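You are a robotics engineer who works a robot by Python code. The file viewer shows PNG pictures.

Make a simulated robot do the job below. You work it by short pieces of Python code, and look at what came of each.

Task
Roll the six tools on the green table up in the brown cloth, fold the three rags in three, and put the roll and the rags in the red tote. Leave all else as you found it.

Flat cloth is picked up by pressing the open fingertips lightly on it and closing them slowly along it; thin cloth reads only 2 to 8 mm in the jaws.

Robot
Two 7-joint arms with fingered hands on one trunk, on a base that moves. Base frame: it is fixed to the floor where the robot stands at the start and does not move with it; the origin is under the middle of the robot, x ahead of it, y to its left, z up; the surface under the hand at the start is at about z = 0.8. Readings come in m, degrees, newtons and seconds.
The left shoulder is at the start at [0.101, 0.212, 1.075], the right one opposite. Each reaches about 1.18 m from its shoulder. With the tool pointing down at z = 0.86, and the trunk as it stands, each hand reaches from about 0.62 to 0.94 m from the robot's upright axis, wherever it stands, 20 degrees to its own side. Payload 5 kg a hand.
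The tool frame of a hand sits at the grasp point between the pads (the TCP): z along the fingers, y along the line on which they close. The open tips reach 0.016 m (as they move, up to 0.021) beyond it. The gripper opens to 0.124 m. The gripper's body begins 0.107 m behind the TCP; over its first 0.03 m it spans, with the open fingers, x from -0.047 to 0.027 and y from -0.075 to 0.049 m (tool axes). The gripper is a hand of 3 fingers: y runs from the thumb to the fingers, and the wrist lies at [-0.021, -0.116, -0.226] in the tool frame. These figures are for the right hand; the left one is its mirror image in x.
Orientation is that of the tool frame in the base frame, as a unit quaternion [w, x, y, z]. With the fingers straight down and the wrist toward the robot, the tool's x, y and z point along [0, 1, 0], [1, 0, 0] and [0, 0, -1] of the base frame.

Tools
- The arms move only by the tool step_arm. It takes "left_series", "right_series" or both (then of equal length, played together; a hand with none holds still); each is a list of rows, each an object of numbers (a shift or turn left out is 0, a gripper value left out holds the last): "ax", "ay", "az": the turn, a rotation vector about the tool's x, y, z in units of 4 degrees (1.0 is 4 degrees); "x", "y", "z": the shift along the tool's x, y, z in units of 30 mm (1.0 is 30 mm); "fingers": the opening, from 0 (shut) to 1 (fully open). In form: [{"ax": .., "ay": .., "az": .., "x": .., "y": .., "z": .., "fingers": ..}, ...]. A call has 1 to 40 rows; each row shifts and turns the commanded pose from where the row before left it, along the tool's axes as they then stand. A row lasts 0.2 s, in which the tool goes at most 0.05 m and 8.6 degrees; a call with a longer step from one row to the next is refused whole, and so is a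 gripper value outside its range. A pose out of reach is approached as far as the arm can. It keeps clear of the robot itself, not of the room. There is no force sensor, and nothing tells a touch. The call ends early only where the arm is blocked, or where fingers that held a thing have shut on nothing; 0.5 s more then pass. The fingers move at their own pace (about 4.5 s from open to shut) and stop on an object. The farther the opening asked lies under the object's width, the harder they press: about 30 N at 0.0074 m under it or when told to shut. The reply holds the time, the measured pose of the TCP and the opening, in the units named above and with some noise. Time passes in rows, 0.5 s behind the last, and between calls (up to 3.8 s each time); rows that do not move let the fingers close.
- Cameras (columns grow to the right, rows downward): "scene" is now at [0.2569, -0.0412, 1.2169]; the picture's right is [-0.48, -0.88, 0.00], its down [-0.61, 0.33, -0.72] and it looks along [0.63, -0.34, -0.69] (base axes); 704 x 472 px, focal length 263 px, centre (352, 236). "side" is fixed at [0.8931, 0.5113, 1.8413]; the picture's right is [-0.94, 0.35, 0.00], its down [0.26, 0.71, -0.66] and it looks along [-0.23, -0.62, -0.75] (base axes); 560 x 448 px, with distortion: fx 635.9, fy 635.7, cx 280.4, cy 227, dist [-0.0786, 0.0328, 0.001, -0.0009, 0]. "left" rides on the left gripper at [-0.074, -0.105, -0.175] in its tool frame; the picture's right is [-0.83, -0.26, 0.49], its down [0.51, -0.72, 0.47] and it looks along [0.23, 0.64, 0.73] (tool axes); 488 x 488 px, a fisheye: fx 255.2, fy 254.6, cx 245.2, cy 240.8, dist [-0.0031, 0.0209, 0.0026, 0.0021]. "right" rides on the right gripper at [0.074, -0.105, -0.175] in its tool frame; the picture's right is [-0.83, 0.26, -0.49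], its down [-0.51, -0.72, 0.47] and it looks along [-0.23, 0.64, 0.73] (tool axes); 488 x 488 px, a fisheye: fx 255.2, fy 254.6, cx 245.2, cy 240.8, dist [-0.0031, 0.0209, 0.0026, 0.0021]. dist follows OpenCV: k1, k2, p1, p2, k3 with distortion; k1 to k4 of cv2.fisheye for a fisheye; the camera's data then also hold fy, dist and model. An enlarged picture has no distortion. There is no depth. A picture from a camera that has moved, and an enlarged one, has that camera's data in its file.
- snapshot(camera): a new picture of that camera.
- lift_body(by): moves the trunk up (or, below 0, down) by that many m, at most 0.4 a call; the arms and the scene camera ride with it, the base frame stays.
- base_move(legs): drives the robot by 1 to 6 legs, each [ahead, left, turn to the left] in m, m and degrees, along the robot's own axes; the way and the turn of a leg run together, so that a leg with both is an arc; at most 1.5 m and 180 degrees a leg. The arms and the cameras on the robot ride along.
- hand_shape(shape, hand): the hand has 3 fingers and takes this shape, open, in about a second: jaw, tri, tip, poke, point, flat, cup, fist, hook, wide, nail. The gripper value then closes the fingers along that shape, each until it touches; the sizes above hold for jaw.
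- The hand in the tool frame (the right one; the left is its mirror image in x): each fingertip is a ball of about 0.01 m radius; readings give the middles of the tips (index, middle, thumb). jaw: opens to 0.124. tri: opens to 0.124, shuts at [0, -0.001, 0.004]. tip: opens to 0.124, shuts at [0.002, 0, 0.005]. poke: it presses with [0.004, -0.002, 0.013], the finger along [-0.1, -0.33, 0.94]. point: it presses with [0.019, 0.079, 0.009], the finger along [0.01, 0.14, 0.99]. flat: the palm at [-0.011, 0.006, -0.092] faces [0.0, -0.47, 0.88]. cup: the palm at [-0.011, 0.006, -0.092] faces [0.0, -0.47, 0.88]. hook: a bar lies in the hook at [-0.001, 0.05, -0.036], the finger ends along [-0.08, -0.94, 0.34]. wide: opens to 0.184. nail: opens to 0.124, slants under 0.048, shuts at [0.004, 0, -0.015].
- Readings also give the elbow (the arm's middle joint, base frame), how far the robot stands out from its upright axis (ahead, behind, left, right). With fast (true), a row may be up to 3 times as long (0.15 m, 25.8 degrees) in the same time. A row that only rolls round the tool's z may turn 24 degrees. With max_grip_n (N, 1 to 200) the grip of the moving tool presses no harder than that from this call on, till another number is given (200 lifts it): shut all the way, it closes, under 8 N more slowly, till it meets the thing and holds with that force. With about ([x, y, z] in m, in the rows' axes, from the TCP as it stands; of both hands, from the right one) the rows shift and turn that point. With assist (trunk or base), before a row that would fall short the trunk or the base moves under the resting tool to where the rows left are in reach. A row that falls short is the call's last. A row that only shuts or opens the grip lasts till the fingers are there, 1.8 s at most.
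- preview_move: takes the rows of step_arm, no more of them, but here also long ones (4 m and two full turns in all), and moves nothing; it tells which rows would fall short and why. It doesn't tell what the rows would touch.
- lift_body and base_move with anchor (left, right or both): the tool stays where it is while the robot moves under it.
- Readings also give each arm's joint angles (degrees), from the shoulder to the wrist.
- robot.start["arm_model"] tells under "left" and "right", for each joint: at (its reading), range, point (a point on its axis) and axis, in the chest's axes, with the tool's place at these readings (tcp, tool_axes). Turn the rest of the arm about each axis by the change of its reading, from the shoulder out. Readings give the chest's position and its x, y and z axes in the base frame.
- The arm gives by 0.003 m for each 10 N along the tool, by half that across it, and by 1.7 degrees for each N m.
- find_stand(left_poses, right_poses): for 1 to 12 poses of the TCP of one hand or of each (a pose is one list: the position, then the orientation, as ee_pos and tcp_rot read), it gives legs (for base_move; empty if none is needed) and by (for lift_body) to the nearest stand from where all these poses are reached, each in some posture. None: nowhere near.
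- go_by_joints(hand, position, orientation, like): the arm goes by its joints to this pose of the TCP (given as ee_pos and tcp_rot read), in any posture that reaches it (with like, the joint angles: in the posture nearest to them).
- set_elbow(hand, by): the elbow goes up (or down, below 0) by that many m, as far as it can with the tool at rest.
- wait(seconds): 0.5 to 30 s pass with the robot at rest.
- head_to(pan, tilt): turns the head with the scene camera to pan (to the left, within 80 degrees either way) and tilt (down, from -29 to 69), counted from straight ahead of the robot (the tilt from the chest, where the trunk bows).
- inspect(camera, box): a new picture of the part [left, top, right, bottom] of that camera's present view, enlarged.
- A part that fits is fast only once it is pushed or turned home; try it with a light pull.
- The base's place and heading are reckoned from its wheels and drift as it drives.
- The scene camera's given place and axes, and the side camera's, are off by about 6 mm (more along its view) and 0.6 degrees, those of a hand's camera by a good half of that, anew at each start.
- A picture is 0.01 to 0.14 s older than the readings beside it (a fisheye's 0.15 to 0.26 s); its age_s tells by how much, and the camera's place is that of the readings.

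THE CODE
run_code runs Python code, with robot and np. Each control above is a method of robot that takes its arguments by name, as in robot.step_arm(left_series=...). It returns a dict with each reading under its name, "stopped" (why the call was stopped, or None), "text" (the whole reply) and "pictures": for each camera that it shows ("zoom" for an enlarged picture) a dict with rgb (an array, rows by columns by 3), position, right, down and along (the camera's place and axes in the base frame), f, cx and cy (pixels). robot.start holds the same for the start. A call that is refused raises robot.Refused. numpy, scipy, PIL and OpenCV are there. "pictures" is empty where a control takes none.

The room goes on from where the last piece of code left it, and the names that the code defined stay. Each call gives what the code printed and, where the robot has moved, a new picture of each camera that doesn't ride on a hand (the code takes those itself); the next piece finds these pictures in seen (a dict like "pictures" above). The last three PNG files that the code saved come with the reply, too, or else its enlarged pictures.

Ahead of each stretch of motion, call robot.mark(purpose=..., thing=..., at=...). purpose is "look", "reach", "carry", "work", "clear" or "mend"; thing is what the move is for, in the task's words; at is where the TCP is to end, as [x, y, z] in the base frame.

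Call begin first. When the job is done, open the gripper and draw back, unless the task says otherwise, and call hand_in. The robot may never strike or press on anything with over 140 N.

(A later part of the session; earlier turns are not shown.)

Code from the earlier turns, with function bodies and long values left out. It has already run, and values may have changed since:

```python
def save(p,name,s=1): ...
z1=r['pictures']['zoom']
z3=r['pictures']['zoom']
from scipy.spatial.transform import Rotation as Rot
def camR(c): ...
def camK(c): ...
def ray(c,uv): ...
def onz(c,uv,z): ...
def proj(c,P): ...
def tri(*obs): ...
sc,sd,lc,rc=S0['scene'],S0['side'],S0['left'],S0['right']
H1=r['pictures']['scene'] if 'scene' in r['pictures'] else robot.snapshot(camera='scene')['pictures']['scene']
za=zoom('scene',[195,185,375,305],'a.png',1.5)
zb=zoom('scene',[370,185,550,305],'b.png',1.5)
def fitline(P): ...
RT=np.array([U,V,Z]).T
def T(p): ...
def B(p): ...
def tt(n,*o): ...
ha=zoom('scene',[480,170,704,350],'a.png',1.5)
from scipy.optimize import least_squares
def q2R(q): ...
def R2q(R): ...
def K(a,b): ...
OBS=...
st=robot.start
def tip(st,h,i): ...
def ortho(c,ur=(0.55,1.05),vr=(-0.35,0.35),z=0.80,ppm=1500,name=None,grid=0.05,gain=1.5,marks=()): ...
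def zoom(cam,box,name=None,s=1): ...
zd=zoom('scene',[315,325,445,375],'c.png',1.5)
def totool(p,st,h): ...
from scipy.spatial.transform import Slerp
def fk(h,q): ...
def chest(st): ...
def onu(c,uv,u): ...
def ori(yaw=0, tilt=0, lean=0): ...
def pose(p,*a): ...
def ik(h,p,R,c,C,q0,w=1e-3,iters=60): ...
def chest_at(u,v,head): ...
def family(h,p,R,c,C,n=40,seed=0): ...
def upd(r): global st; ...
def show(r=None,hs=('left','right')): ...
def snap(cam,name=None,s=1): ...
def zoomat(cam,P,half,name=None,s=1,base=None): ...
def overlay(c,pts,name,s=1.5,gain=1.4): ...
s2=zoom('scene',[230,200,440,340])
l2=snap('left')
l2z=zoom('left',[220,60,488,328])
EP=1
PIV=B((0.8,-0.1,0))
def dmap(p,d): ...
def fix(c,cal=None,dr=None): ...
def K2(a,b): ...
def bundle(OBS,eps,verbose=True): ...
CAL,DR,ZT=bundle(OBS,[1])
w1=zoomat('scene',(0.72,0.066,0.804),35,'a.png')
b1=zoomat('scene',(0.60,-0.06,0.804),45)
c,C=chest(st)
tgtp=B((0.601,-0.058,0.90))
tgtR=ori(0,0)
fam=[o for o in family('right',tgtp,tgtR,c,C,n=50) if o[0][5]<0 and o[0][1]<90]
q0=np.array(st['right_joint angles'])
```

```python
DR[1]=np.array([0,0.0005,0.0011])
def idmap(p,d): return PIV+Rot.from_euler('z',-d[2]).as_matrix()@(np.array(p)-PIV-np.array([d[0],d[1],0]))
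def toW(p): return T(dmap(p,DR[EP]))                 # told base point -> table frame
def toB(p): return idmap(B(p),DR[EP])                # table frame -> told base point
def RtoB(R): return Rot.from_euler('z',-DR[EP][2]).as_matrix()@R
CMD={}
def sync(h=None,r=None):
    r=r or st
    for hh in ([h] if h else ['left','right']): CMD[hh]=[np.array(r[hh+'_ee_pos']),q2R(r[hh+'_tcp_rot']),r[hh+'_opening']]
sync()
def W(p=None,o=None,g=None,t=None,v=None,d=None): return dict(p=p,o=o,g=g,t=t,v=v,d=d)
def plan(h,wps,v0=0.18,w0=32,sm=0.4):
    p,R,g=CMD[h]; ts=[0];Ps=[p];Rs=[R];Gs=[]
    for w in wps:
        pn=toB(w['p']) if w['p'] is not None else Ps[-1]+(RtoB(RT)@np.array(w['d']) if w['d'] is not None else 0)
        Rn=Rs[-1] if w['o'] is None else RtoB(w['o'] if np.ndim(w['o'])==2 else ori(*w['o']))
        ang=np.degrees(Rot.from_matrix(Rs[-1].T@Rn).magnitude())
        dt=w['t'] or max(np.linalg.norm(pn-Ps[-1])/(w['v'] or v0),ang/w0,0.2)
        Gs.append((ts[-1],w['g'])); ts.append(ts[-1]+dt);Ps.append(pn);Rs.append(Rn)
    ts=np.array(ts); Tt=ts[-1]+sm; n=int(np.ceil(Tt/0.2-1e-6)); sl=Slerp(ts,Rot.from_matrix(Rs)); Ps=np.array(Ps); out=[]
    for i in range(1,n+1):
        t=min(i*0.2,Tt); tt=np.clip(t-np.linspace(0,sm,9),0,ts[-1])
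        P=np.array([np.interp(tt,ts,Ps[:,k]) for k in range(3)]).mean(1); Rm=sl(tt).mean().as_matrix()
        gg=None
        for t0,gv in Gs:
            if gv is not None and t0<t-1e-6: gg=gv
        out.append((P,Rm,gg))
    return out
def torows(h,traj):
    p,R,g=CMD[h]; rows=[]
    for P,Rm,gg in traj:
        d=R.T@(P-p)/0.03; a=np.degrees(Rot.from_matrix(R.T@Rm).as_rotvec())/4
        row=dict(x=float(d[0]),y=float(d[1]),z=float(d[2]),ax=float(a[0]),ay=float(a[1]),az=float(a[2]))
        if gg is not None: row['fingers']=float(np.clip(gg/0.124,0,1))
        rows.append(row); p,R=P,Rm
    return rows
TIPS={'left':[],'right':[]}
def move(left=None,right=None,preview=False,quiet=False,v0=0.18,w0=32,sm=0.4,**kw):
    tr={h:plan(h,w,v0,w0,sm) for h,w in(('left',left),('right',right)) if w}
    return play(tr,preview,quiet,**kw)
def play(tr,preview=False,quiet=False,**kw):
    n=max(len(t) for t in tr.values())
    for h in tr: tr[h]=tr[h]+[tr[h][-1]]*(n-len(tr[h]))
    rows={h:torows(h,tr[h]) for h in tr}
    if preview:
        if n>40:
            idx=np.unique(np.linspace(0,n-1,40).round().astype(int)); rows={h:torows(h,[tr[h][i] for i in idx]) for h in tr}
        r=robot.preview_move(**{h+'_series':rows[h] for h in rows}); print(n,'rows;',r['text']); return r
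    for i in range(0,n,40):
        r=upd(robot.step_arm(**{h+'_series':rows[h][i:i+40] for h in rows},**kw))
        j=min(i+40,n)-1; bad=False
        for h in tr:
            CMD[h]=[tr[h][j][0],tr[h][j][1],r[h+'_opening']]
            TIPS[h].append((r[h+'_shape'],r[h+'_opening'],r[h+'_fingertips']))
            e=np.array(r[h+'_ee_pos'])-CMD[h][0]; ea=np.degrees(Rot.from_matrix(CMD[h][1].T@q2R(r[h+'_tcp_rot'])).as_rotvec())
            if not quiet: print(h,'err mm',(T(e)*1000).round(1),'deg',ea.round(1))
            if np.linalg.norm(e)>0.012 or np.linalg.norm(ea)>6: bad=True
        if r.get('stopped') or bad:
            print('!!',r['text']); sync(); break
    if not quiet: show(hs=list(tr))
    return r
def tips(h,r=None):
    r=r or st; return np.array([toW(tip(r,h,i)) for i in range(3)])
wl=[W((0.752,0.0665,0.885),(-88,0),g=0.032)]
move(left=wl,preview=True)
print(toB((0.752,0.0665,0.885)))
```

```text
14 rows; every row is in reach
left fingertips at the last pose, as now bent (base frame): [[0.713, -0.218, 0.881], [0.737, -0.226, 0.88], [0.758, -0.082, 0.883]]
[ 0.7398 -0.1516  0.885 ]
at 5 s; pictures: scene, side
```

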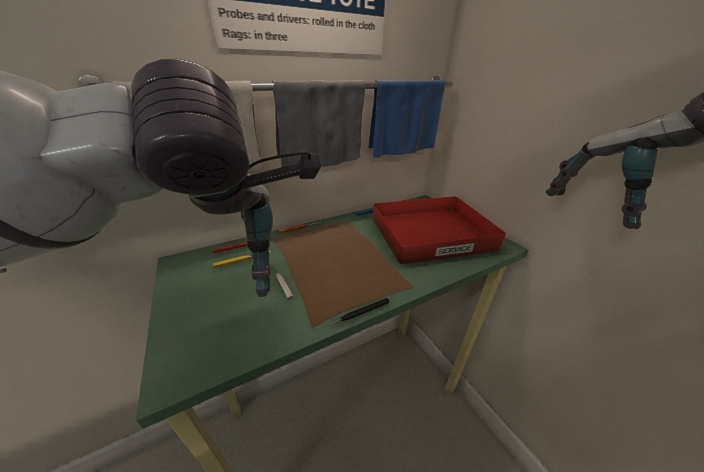

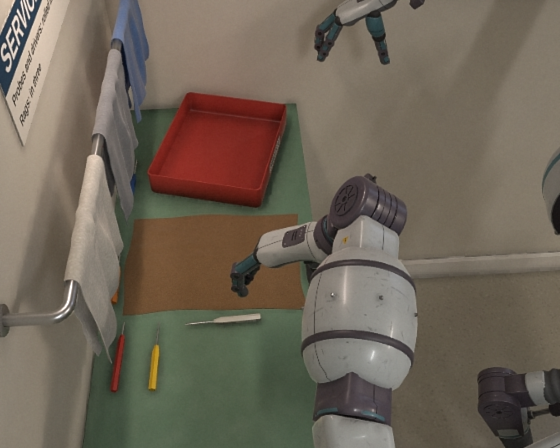

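```python
robot.mark(purpose="reach",thing="the white tool",at=[float(x) for x in toB((0.756,0.0665,0.816))])
move(left=[W((0.756,0.0665,0.85),(-88,0),g=0.030,t=2.8)],right=[W(g=0.030,t=2.8)])
print(st['left_fingertips'],st['right_fingertips'],tips('left'))
lz=zoom('left',[170,170,370,370],'a.png',1.5)
sz=zoomat('scene',(0.756,0.0665,0.83),60); overlay(sz,list(tips('left')),'b.png')
```

```text
left err mm [-0.4  0.4  0.7] deg [-0.2 -0.1  0. ]
right err mm [0.1 0.1 0.2] deg [-0.  0. -0.]
left tcp [0.7559 0.0664 0.8507] y [ 0.03 -1.    0.  ] z [-0. -0. -1.] open 0.0304 q [117.6, 37.1, -77.7, 98.8, 95.1, -62.1, -18.5] elbow [0.601 0.588 1.019]
right tcp [ 0.467  -0.4828  1.0256] y [ 0.98 -0.19  0.01] z [ 0.   -0.01 -1.  ] open 0.0287 q [47.6, 140.3, -33.2, 112.3, -32.6, 26.3, 161.1] elbow [-0.021 -0.314  1.43 ]
t 9.0 base [0.0792, 0.2045, -27.8] chest [0.1572, 0.1663, 1.0873] []
[[-0.0078, 0.0237, 0.0048], [0.0162, 0.0253, 0.0054], [-0.0002, -0.0269, 0.0027]] [[0.0087, 0.0238, 0.0052], [-0.0149, 0.0252, 0.0058], [0.0004, -0.0265, 0.0041]] [[0.7486 0.0429 0.846 ]
 [0.7726 0.0421 0.8454]
 [0.7545 0.0937 0.8479]]
at 9 s; pictures: scene, side, a.png, b.png
```

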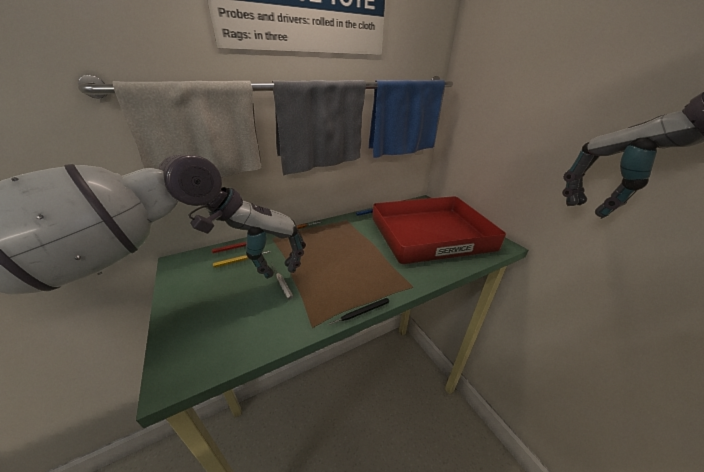

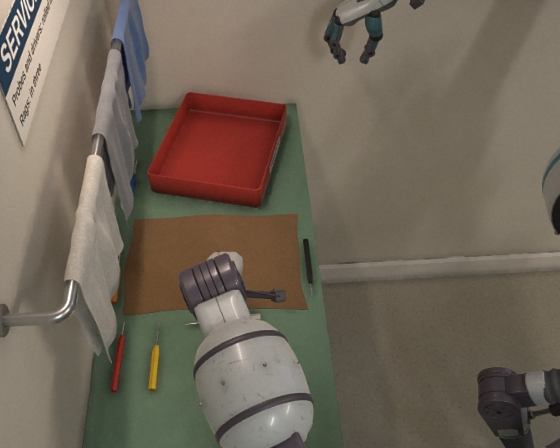

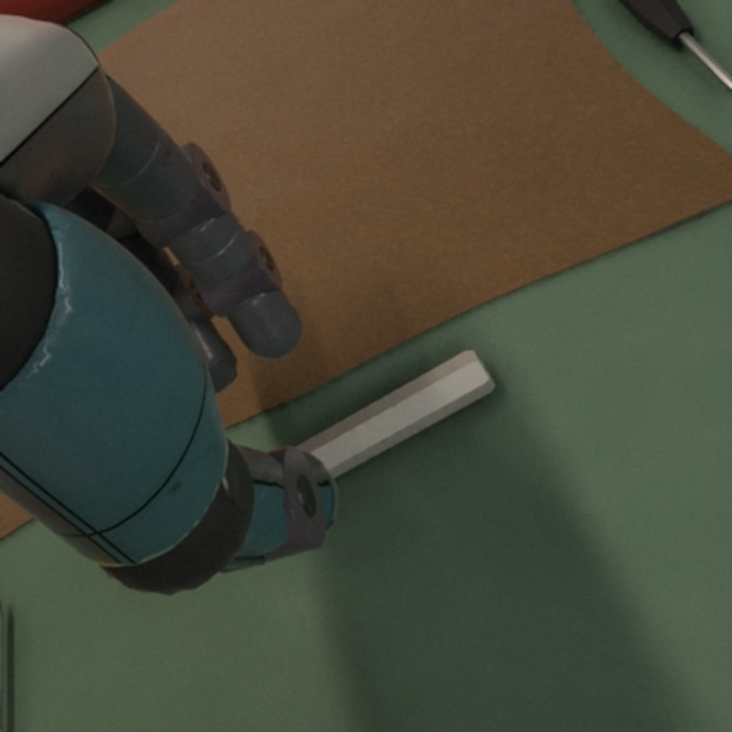

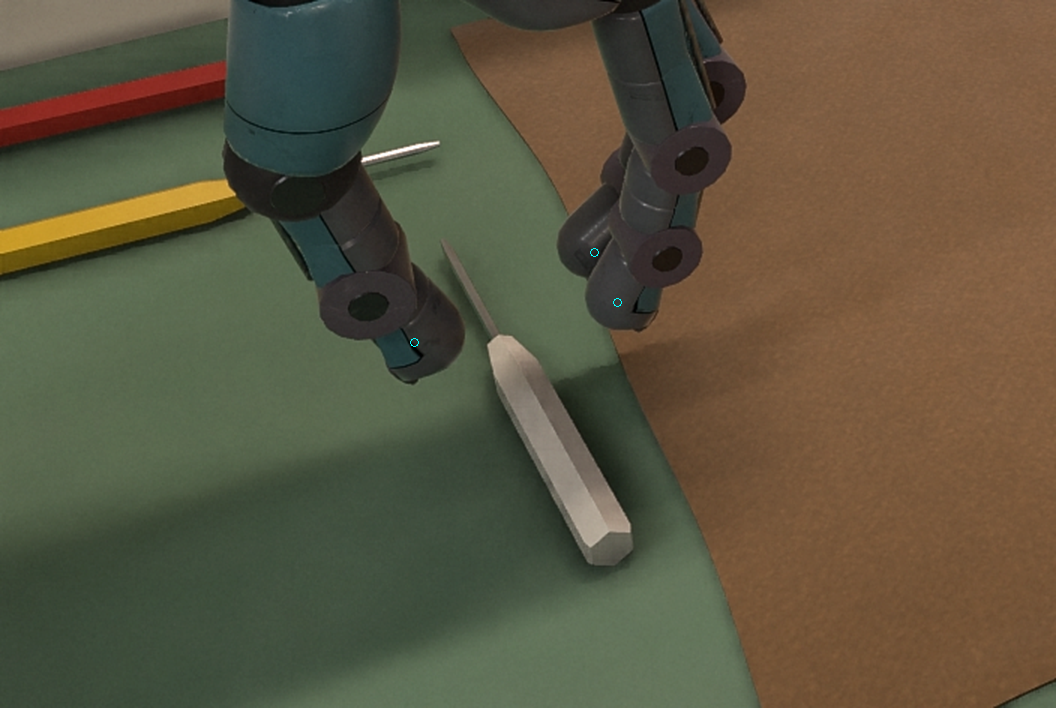

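```python
robot.mark(purpose="reach",thing="the black tool",at=[float(x) for x in toB((0.601,-0.058,0.813))])
r=upd(robot.go_by_joints(hand='right',position=[float(x) for x in toB((0.601,-0.058,0.865))],orientation=[float(x) for x in R2q(RtoB(ori(0,0)))],like=[125,61,-80,135,63,-80,64]))
show(); sync('right'); print(tips('right'))
rz=zoom('right',[120,170,320,370],'a.png',1.5); overlay(rz,list(tips('right'))+[(0.6001,0.0176,0.8047),(0.6005,-0.0124,0.805)],'a.png')
sz=zoomat('scene',(0.60,-0.058,0.83),70); overlay(sz,list(tips('right')),'b.png')
sz2=zoomat('side',(0.60,-0.058,0.83),50); overlay(sz2,list(tips('right')),'c.png')
```

```text
left tcp [0.7559 0.0659 0.85  ] y [ 0.04 -1.    0.  ] z [-0. -0. -1.] open 0.0304 q [117.7, 37.1, -77.7, 98.8, 95.0, -62.2, -18.3] elbow [0.601 0.587 1.019]
right tcp [ 0.6012 -0.0579  0.8649] y [1. 0. 0.] z [ 0.  0. -1.] open 0.0287 q [118.0, 61.7, -77.8, 135.9, 57.2, -79.0, 64.2] elbow [ 0.252 -0.453  1.043]
t 14.1 base [0.0792, 0.2045, -27.8] chest [0.1574, 0.1662, 1.0865] []
[[ 0.6261 -0.0499  0.8601]
 [ 0.6262 -0.0725  0.8592]
 [ 0.5745 -0.0572  0.8607]]
at 14 s; pictures: scene, side, a.png, b.png, c.png
```

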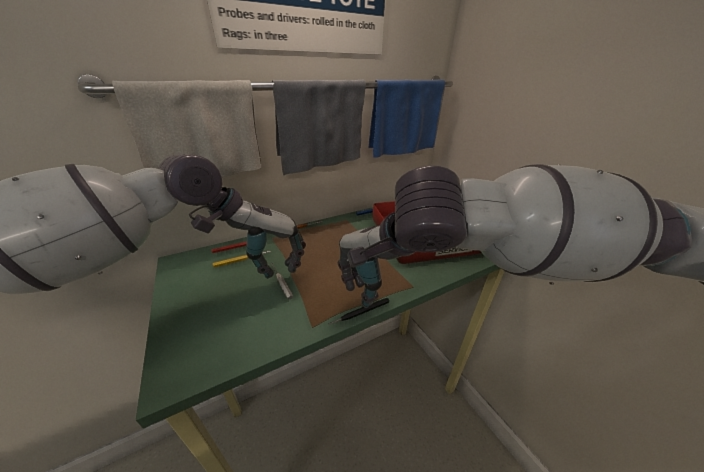

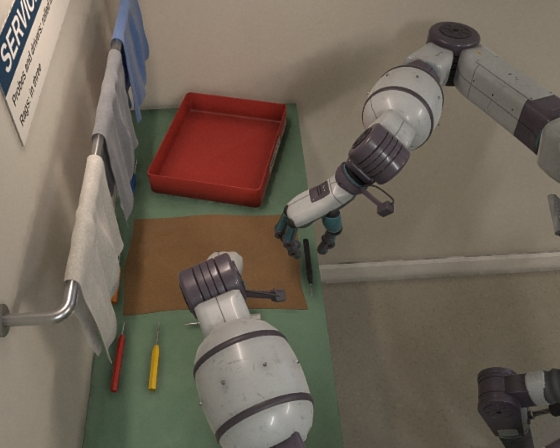

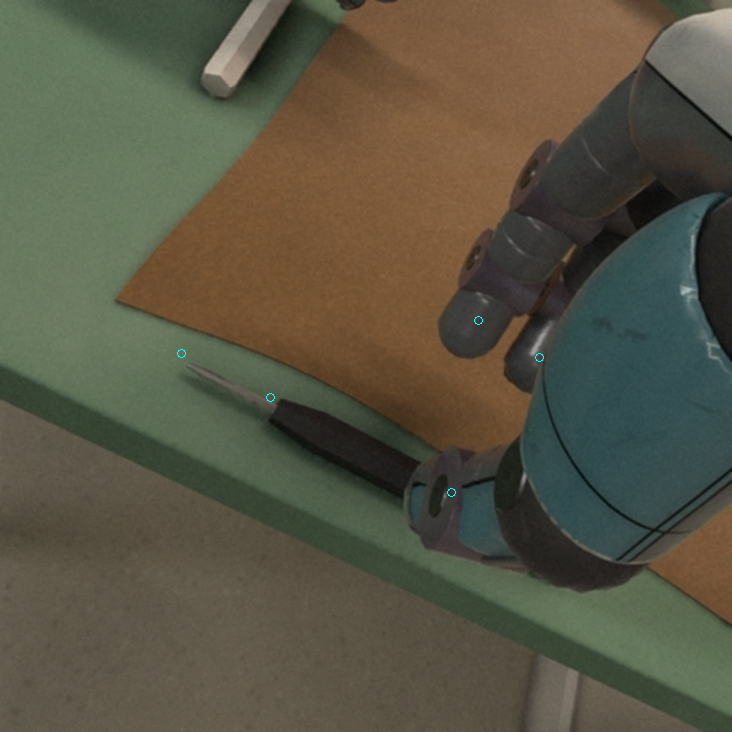

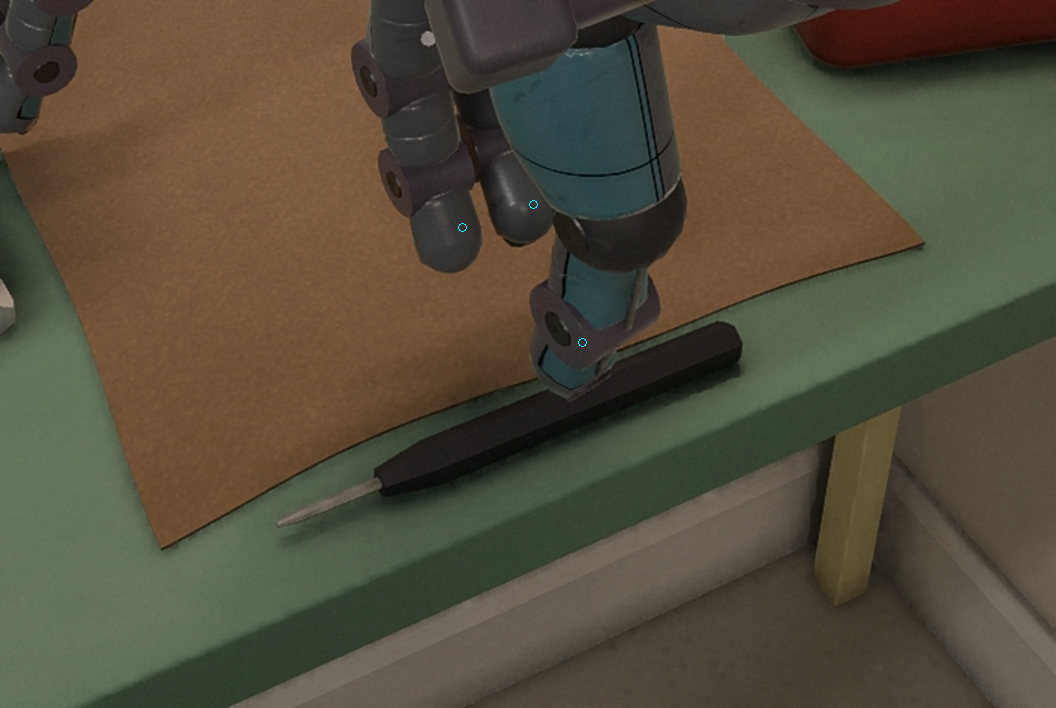

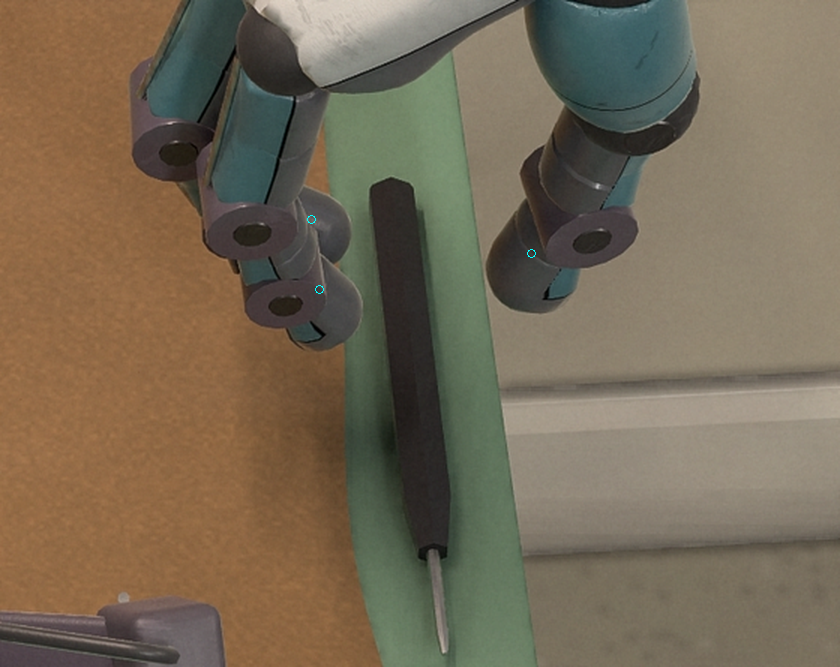

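```python
def tw(*o):
    p,e=tri(*[(fix(c),uv) for c,uv in o]); return T(p),e
print(tw((sz,K(447,238)),(sz2,K(325,313))),tips('right')[0])
print(tw((sz,K(518,208)),(sz2,K(316,222))),tips('right')[1])
print(tw((sz,K(572,360)),(sz2,K(528,272))),tips('right')[2])
print(tw((sz,K(277,525)),(sz2,K(445,655))),tw((sz,K(380,484)),(sz2,K(433,552))),tw((sz,K(731,345)),(sz2,K(392,198))))
```

```text
(array([ 0.6253, -0.0444,  0.8587]), array([0.0006, 0.0006])) [ 0.6261 -0.0499  0.8601]
(array([ 0.6252, -0.0675,  0.8621]), array([0.0013, 0.0013])) [ 0.6262 -0.0725  0.8592]
(array([ 0.5751, -0.055 ,  0.8557]), array([0.0006, 0.0006])) [ 0.5745 -0.0572  0.8607]
(array([0.6005, 0.0184, 0.8045]), array([0.0004, 0.0004])) (array([ 0.6005, -0.0119,  0.8044]), array([0.0002, 0.0002])) (array([ 0.6003, -0.1261,  0.8024]), array([0.0004, 0.0004]))
at 14 s; pictures: none, as the robot has not moved
```

```python
move(right=[W((0.6012,-0.066,0.835),g=0.024,v=0.08),W((0.6012,-0.066,0.8145),v=0.04)],max_grip_n=10)
print(st['right_fingertips'])
def grip(h,g,n=1,**kw):
    hs=[h] if isinstance(h,str) else h
    r=upd(robot.step_arm(**{k+'_series':[dict(fingers=float(np.clip(g/0.124,0,1)))]*n for k in hs},**kw))
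    for k in hs: print(k,'open',r[k+'_opening'],r[k+'_fingertips'],'err',(T(np.array(r[k+'_ee_pos'])-CMD[k][0])*1000).round(1))
    return r
grip('right',0.0)
sz=zoomat('scene',(0.60,-0.058,0.81),50,'a.png'); sz2=zoomat('side',(0.60,-0.058,0.81),40,'b.png')
```

```text
right err mm [ 0.5 -0.2  2.2] deg [-0.2  0.   0.1]
right tcp [ 0.6019 -0.0664  0.8167] y [ 1.   -0.    0.01] z [ 0.01  0.   -1.  ] open 0.0248 q [113.7, 62.9, -80.7, 135.5, 51.0, -75.0, 64.7] elbow [ 0.239 -0.456  1.025]
t 15.6 base [0.0792, 0.2045, -27.8] chest [0.1571, 0.1665, 1.0877] []
[[0.0078, 0.0208, 0.005], [-0.0145, 0.0216, 0.0053], [-0.0004, -0.0231, 0.0023]]
right open 0.0 [[0.0097, 0.0071, 0.0065], [-0.0147, 0.0088, 0.0048], [0.0002, -0.0157, 0.0049]] err [-0.   0.4  3.1]
at 17 s; pictures: scene, side, a.png, b.png
```

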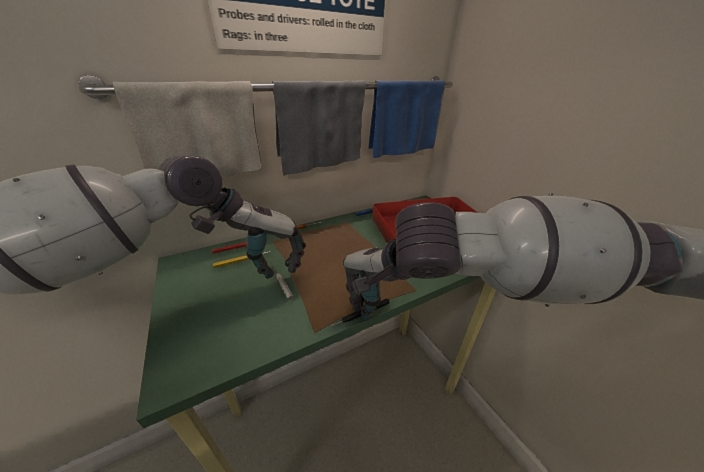

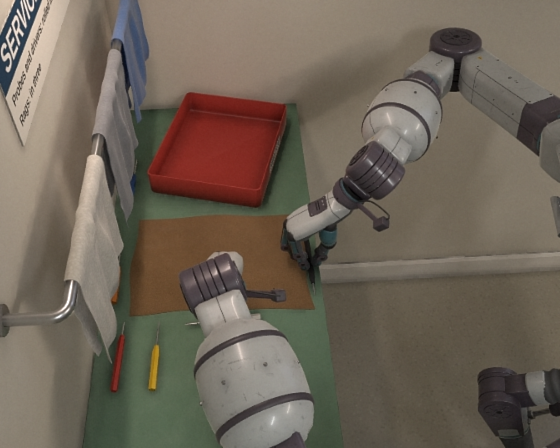

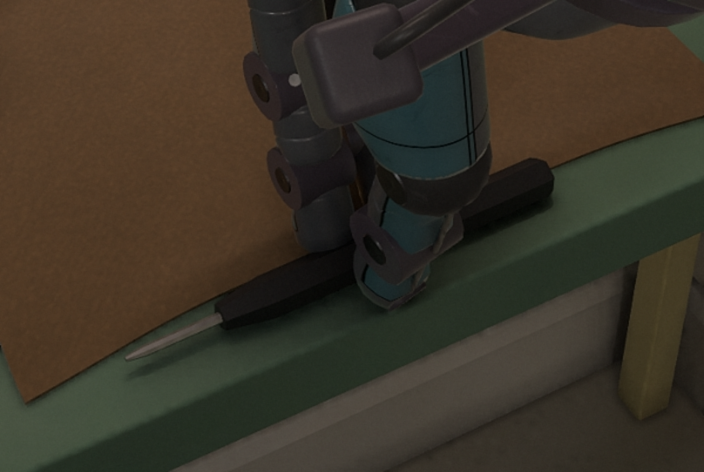

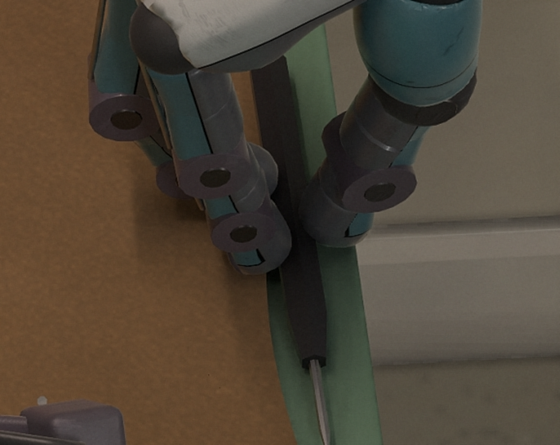

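```python
sz=zoomat('scene',(0.597,-0.058,0.81),28); overlay(sz,list(tips('right')),'a.png',gain=2.2); sz2=zoomat('side',(0.597,-0.058,0.81),24); overlay(sz2,list(tips('right')),'b.png',gain=2.2)
rz=zoomat('right',(0.597,-0.05,0.81),50); overlay(rz,list(tips('right')),'c.png',gain=2)
print(st['text'],tips('right'))
```

```text
t: 17.4
left_ee_pos: [0.743, -0.1525, 0.8503]
left_tcp_rot: [0.003, 0.992, -0.127, -0.001]
left_opening: 0.0304
left_shape: jaw
left_fingertips: [[-0.0078, 0.0237, 0.0048], [0.0162, 0.0253, 0.0054], [-0.0002, -0.0269, 0.0027]]
left_joint angles: [117.5, 37.1, -77.7, 98.8, 95.0, -62.1, -18.4]
left_elbow: [0.744, 0.391, 1.019]
right_ee_pos: [0.5575, -0.2349, 0.8176]
right_tcp_rot: [0.001, 0.803, 0.596, 0.002]
right_opening: 0.0
right_shape: jaw
right_fingertips: [[0.0097, 0.0071, 0.0065], [-0.0147, 0.0088, 0.0048], [0.0002, -0.0157, 0.0049]]
right_joint angles: [113.7, 62.9, -80.6, 135.4, 51.3, -75.1, 64.7]
right_elbow: [0.0991, -0.5052, 1.0263]
right joints allow a turn about the tool's z of: [100.0, -230.0]
trunk travel left (down, up): [-0.264, 0.3]
robot x, y, heading: [0.0792, 0.2045, -27.8]
stands out: [0.81, 0.3, 0.56, 0.7]
chest position: [0.1568, 0.1667, 1.0876]
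chest axes: [[0.7102, -0.3731, -0.597], [0.465, 0.8853, -0.0001], [0.5285, -0.2775, 0.8023]]
head pan, tilt: [-17.0, 33.0] [[ 0.6083 -0.0559  0.8111]
 [ 0.61   -0.0803  0.8128]
 [ 0.5855 -0.0653  0.8126]]
at 17 s; pictures: a.png, b.png, c.png
```

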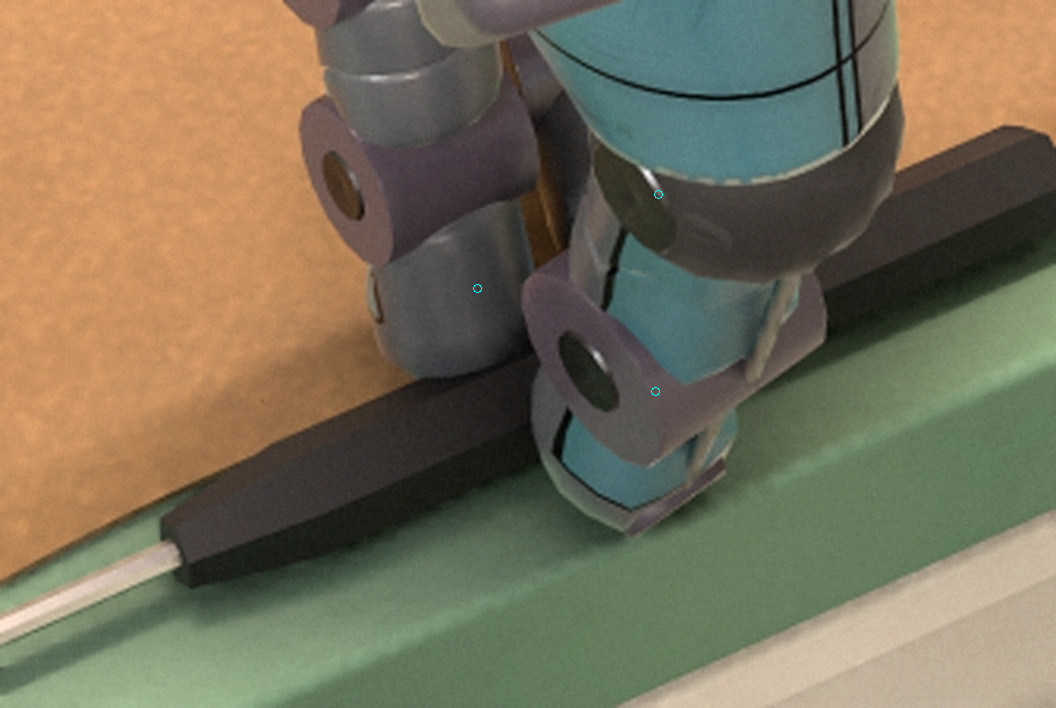

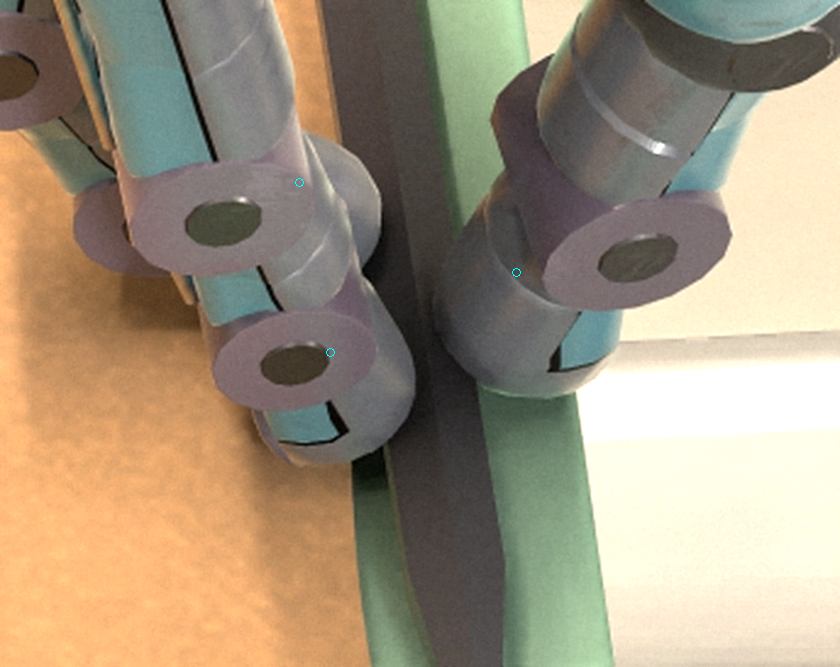

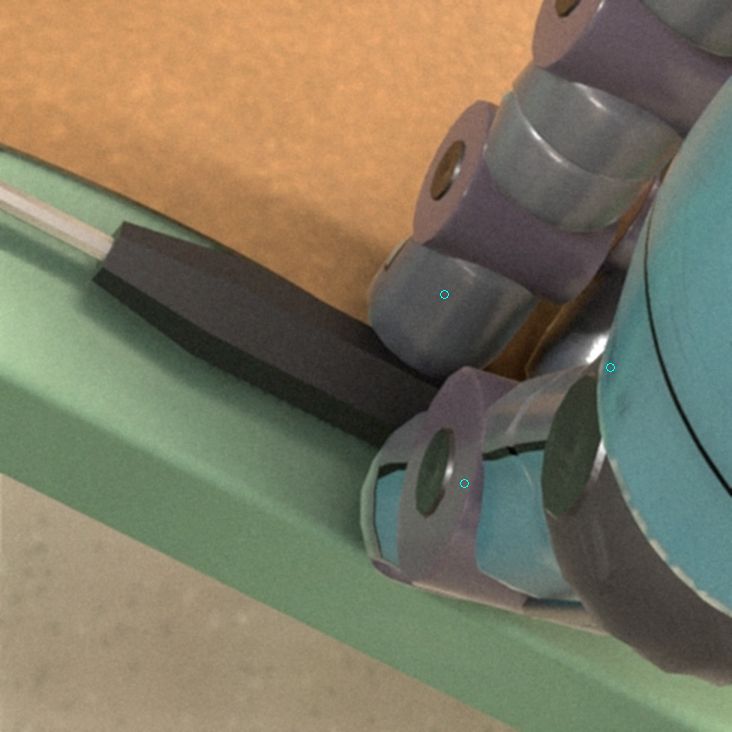

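```python
robot.mark(purpose="carry",thing="the black tool",at=[float(x) for x in toB((0.69,-0.09,0.82))])
move(right=[W((0.6012,-0.066,0.829),v=0.02)])
print(st['right_fingertips'])
sz=zoomat('scene',(0.597,-0.058,0.81),50); overlay(sz,list(tips('right')),'a.png',gain=2.2); sz2=zoomat('side',(0.597,-0.058,0.81),45); overlay(sz2,list(tips('right')),'b.png',gain=1.6)
```

```text
right err mm [-0.   0.1 -0.2] deg [-0.  -0.   0.1]
right tcp [ 0.6014 -0.0662  0.8288] y [ 1. -0.  0.] z [ 0.  0. -1.] open 0.0 q [114.5, 62.9, -79.7, 135.6, 52.7, -76.0, 64.2] elbow [ 0.24  -0.455  1.029]
t 19.1 base [0.0792, 0.2045, -27.8] chest [0.1572, 0.1663, 1.0876] []
[[0.0083, 0.005, 0.0052], [-0.0147, 0.0061, 0.0031], [-0.001, -0.008, 0.0025]]
at 19 s; pictures: scene, side, a.png, b.png
```

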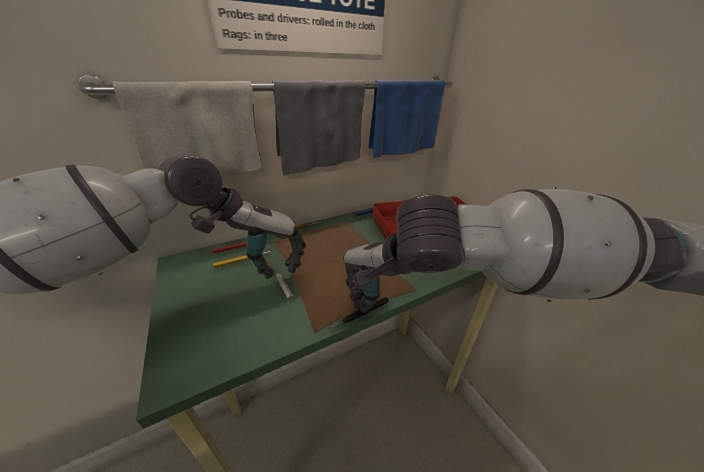

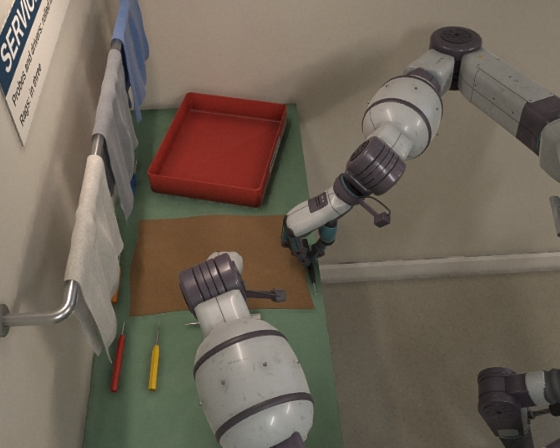

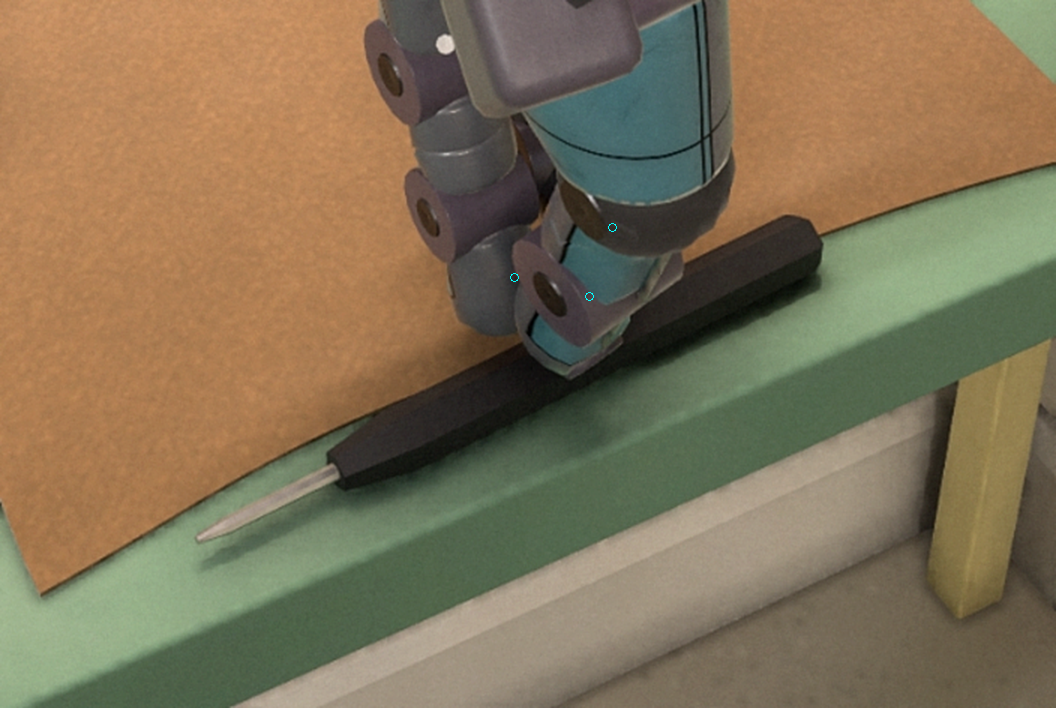

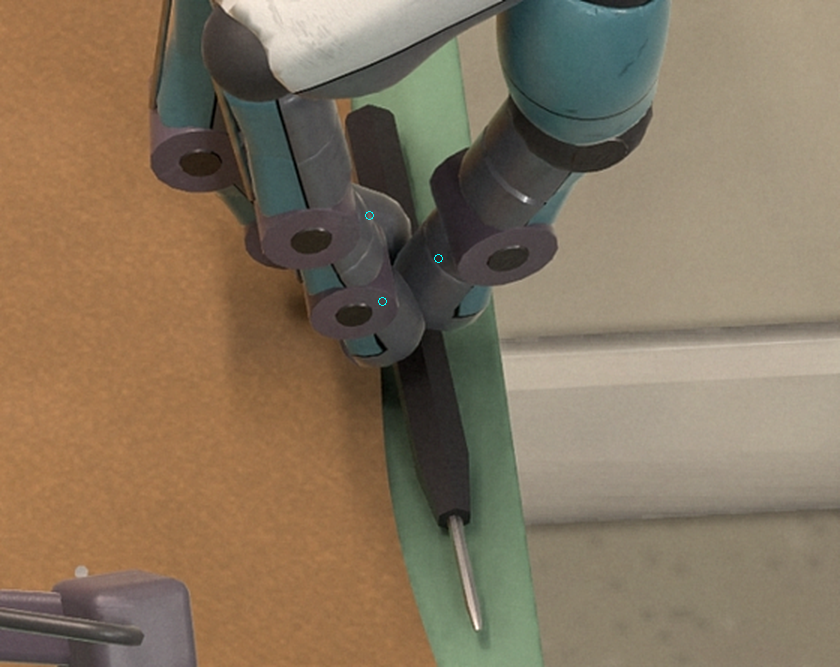

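```python
robot.mark(purpose="mend",thing="the black tool",at=[float(x) for x in toB((0.599,-0.06,0.80))])
move(right=[W((0.599,-0.064,0.845),v=0.05)],quiet=True)
r=upd(robot.hand_shape(shape='nail',hand='right')); print(r['right_fingertips'],r['right_opening'])
r=upd(robot.hand_shape(shape='nail',hand='left')); print(r['left_fingertips'],r['left_opening'])
move(left=[W(g=0.025,t=3.2)],right=[W(g=0.025,t=3.2)])
print(st['left_fingertips'],st['right_fingertips'])
sz=zoomat('scene',(0.597,-0.058,0.82),50); overlay(sz,list(tips('right')),'a.png',gain=2.0); sz2=zoomat('side',(0.597,-0.058,0.83),45); overlay(sz2,list(tips('right')),'b.png',gain=1.5)
sz3=zoomat('scene',(0.756,0.0665,0.84),60); overlay(sz3,list(tips('left')),'c.png',gain=1.8)
```

```text
[[0.0016, 0.0694, 0.0038], [-0.0132, -0.0038, -0.055], [0.0003, -0.0679, 0.004]] 0.113
[[0.0003, 0.0697, 0.003], [0.0128, -0.005, -0.0533], [0.0001, -0.0719, 0.0026]] 0.1123
left err mm [-0.4 -0.1  0. ] deg [-0.4 -0.1 -0.1]
right err mm [-0.1  0.2  0.2] deg [-0.  -0.   0.1]
left tcp [0.756  0.0659 0.85  ] y [ 0.04 -1.    0.01] z [-0.   -0.01 -1.  ] open 0.0259 q [117.6, 37.1, -77.7, 98.8, 95.0, -62.1, -18.4] elbow [0.601 0.588 1.019]
right tcp [ 0.5991 -0.064   0.8452] y [ 1. -0.  0.] z [ 0.  0. -1.] open 0.0262 q [115.6, 62.7, -78.5, 136.0, 54.7, -77.4, 64.1] elbow [ 0.242 -0.456  1.035]
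t 27.9 base [0.0792, 0.2045, -27.8] chest [0.1572, 0.1664, 1.0876] []
[[-0.0048, 0.0231, -0.0152], [0.0128, -0.0046, -0.0567], [-0.0031, -0.0228, -0.0161]] [[0.0046, 0.0238, -0.0146], [-0.0132, -0.0041, -0.0566], [0.0033, -0.0242, -0.0161]]
at 28 s; pictures: scene, side, a.png, b.png, c.png
```

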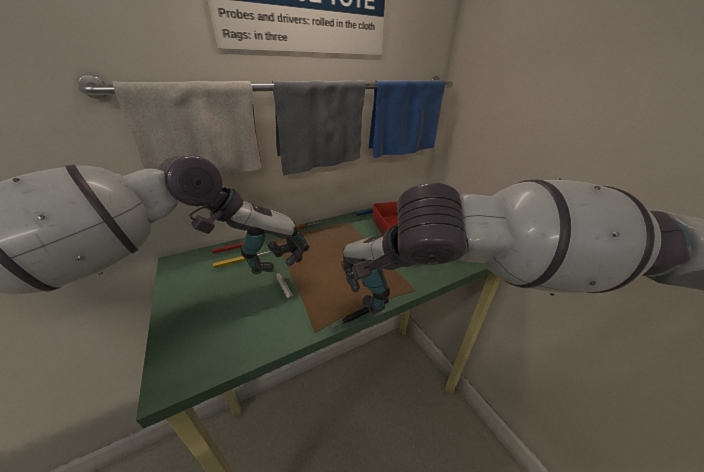

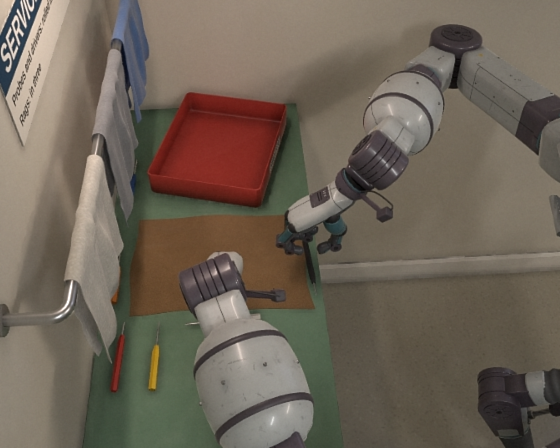

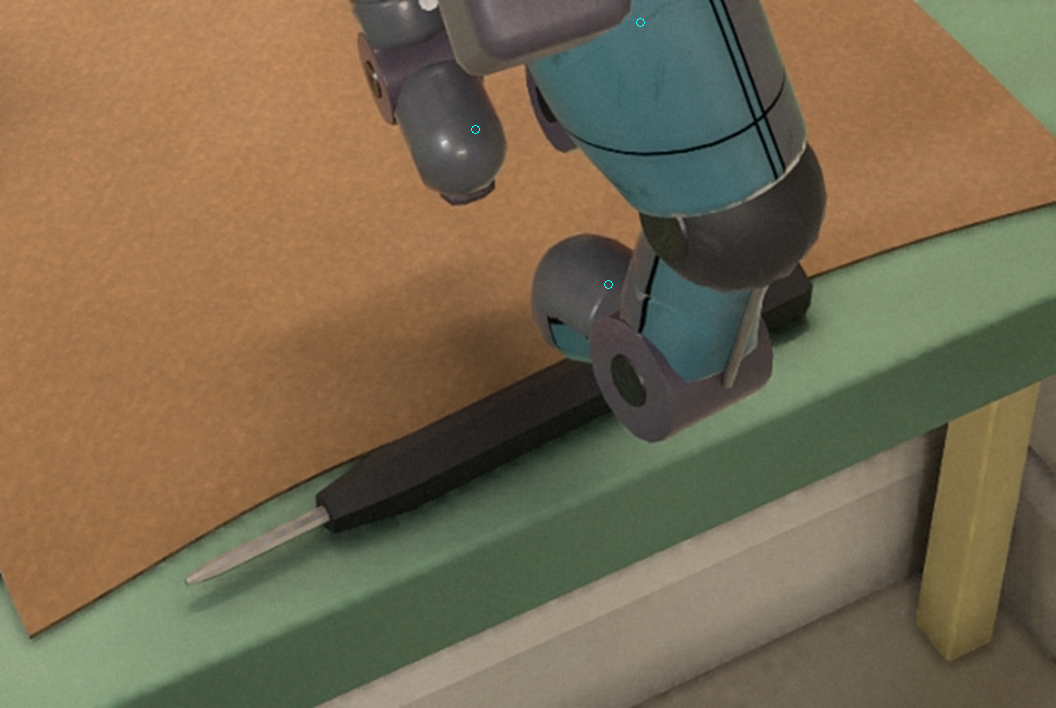

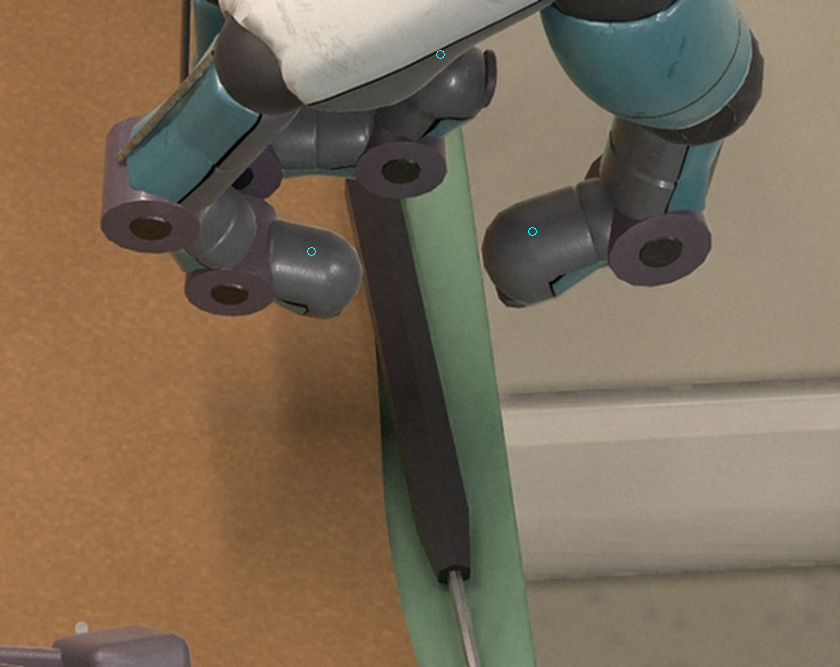

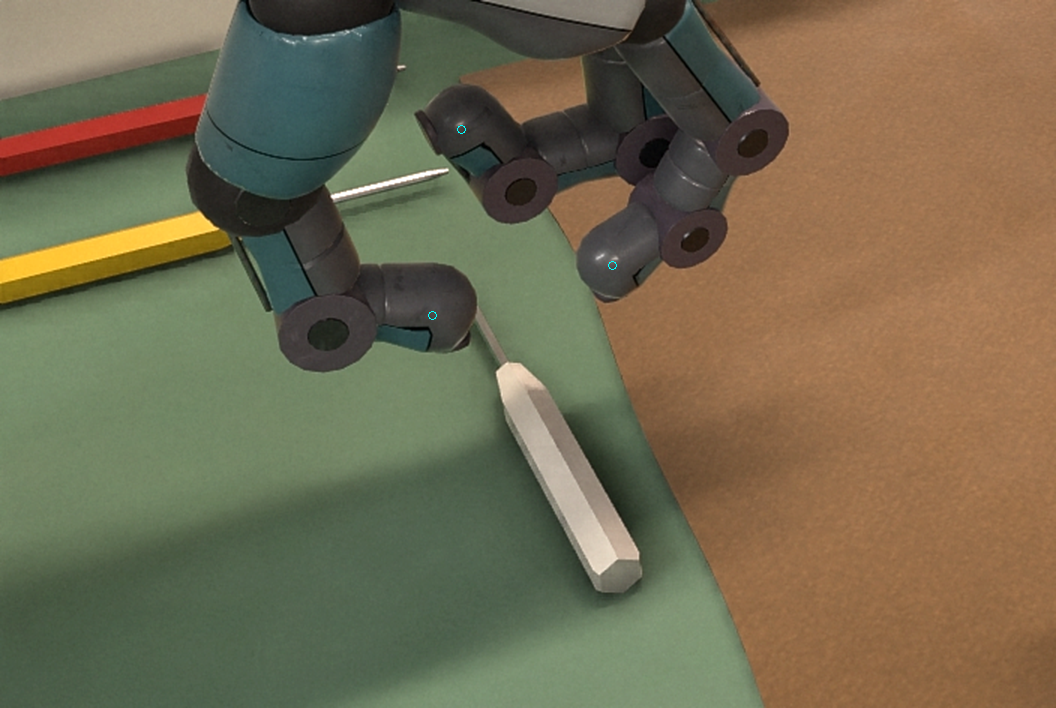

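```python
print('tip',tw((sz,K(186,582)),(sz2,K(477,690))) ,'sh',tw((sz,K(328,513)),(sz2,K(455,575))))
print(T(onz(fix(sz),K(186,582),0.8045)),T(onz(fix(sz),K(328,513),0.8045)),T(onz(fix(sz),K(798,297),0.8045)))
print('idx ball',tw((sz,K(458,148)),(sz2,K(318,272))),'thumb',tw((sz,K(584,290)),(sz2,K(527,252))),tips('right'))
print('idx nail',tw((sz,K(468,200)),(sz2,K(335,312))))
ortho(sz,(0.56,0.66),(-0.16,0.06),z=0.8045,ppm=4000,name='a.png',grid=0.01,gain=2)
ortho(sz2,(0.56,0.66),(-0.16,0.06),z=0.80,ppm=4000,name='b.png',grid=0.01,gain=1.3)
```

```text
tip (array([0.5923, 0.0179, 0.8037]), array([0.0006, 0.0006])) sh (array([ 0.594 , -0.0125,  0.8041]), array([0.0006, 0.0006]))
[0.5921 0.0176 0.8045] [ 0.5942 -0.0129  0.8045] [ 0.5991 -0.1246  0.8045]
idx ball (array([ 0.6215, -0.0548,  0.8578]), array([0., 0.])) thumb (array([ 0.5763, -0.0561,  0.8601]), array([0.0003, 0.0003])) [[ 0.6226 -0.0592  0.8599]
 [ 0.5946 -0.077   0.9018]
 [ 0.5746 -0.0605  0.8612]]
idx nail (array([ 0.6179, -0.0546,  0.8459]), array([0.0011, 0.0011]))
at 28 s; pictures: a.png, b.png
```

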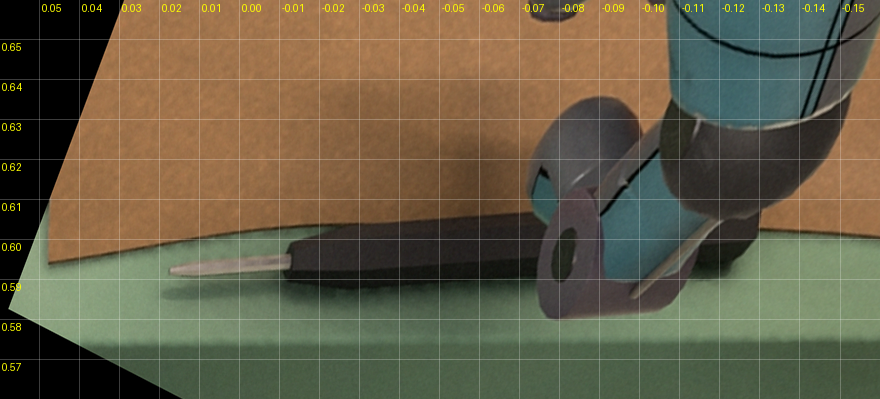

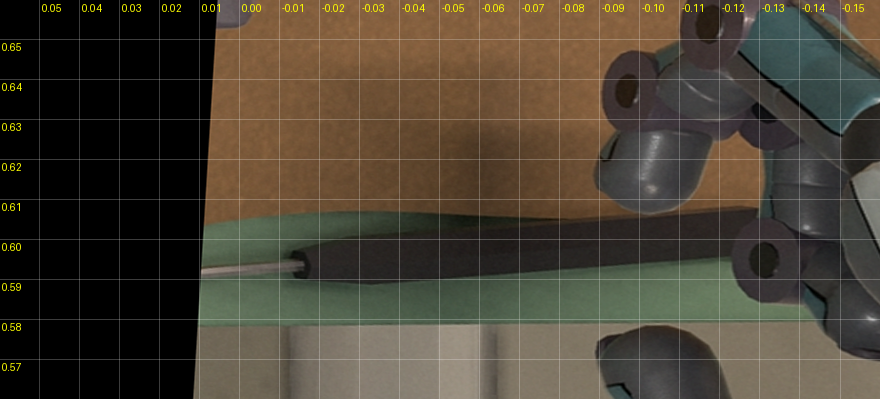

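```python
robot.mark(purpose="reach",thing="the black tool",at=[float(x) for x in toB((0.596,-0.067,0.80))])
move(right=[W((0.5958,-0.067,0.818),(2.5,0),g=0.021,v=0.05),W((0.5958,-0.067,0.7995),v=0.03)],max_grip_n=5)
print(st['right_fingertips'])
grip('right',0.0)
sz=zoomat('scene',(0.597,-0.058,0.81),40); overlay(sz,[],'a.png',gain=2.0); sz2=zoomat('side',(0.597,-0.058,0.81),30); overlay(sz2,[],'b.png',gain=1.5)
```

```text
right err mm [ 0.  -0.2  0.3] deg [0.  0.  0.4]
right tcp [ 0.596  -0.0674  0.7998] y [1.   0.04 0.  ] z [ 0.  0. -1.] open 0.0206 q [112.3, 63.9, -81.4, 135.7, 50.0, -72.7, 62.8] elbow [ 0.231 -0.458  1.019]
t 29.7 base [0.0792, 0.2045, -27.8] chest [0.1574, 0.1663, 1.0862] []
[[0.0048, 0.0215, -0.0138], [-0.0131, -0.0049, -0.0573], [0.002, -0.0232, -0.0161]]
right open 0.0049 [[0.0066, 0.011, -0.0144], [-0.0131, -0.005, -0.0629], [0.0023, -0.0162, -0.0165]] err [-0.2 -0.2  0.6]
at 31 s; pictures: scene, side, a.png, b.png
```

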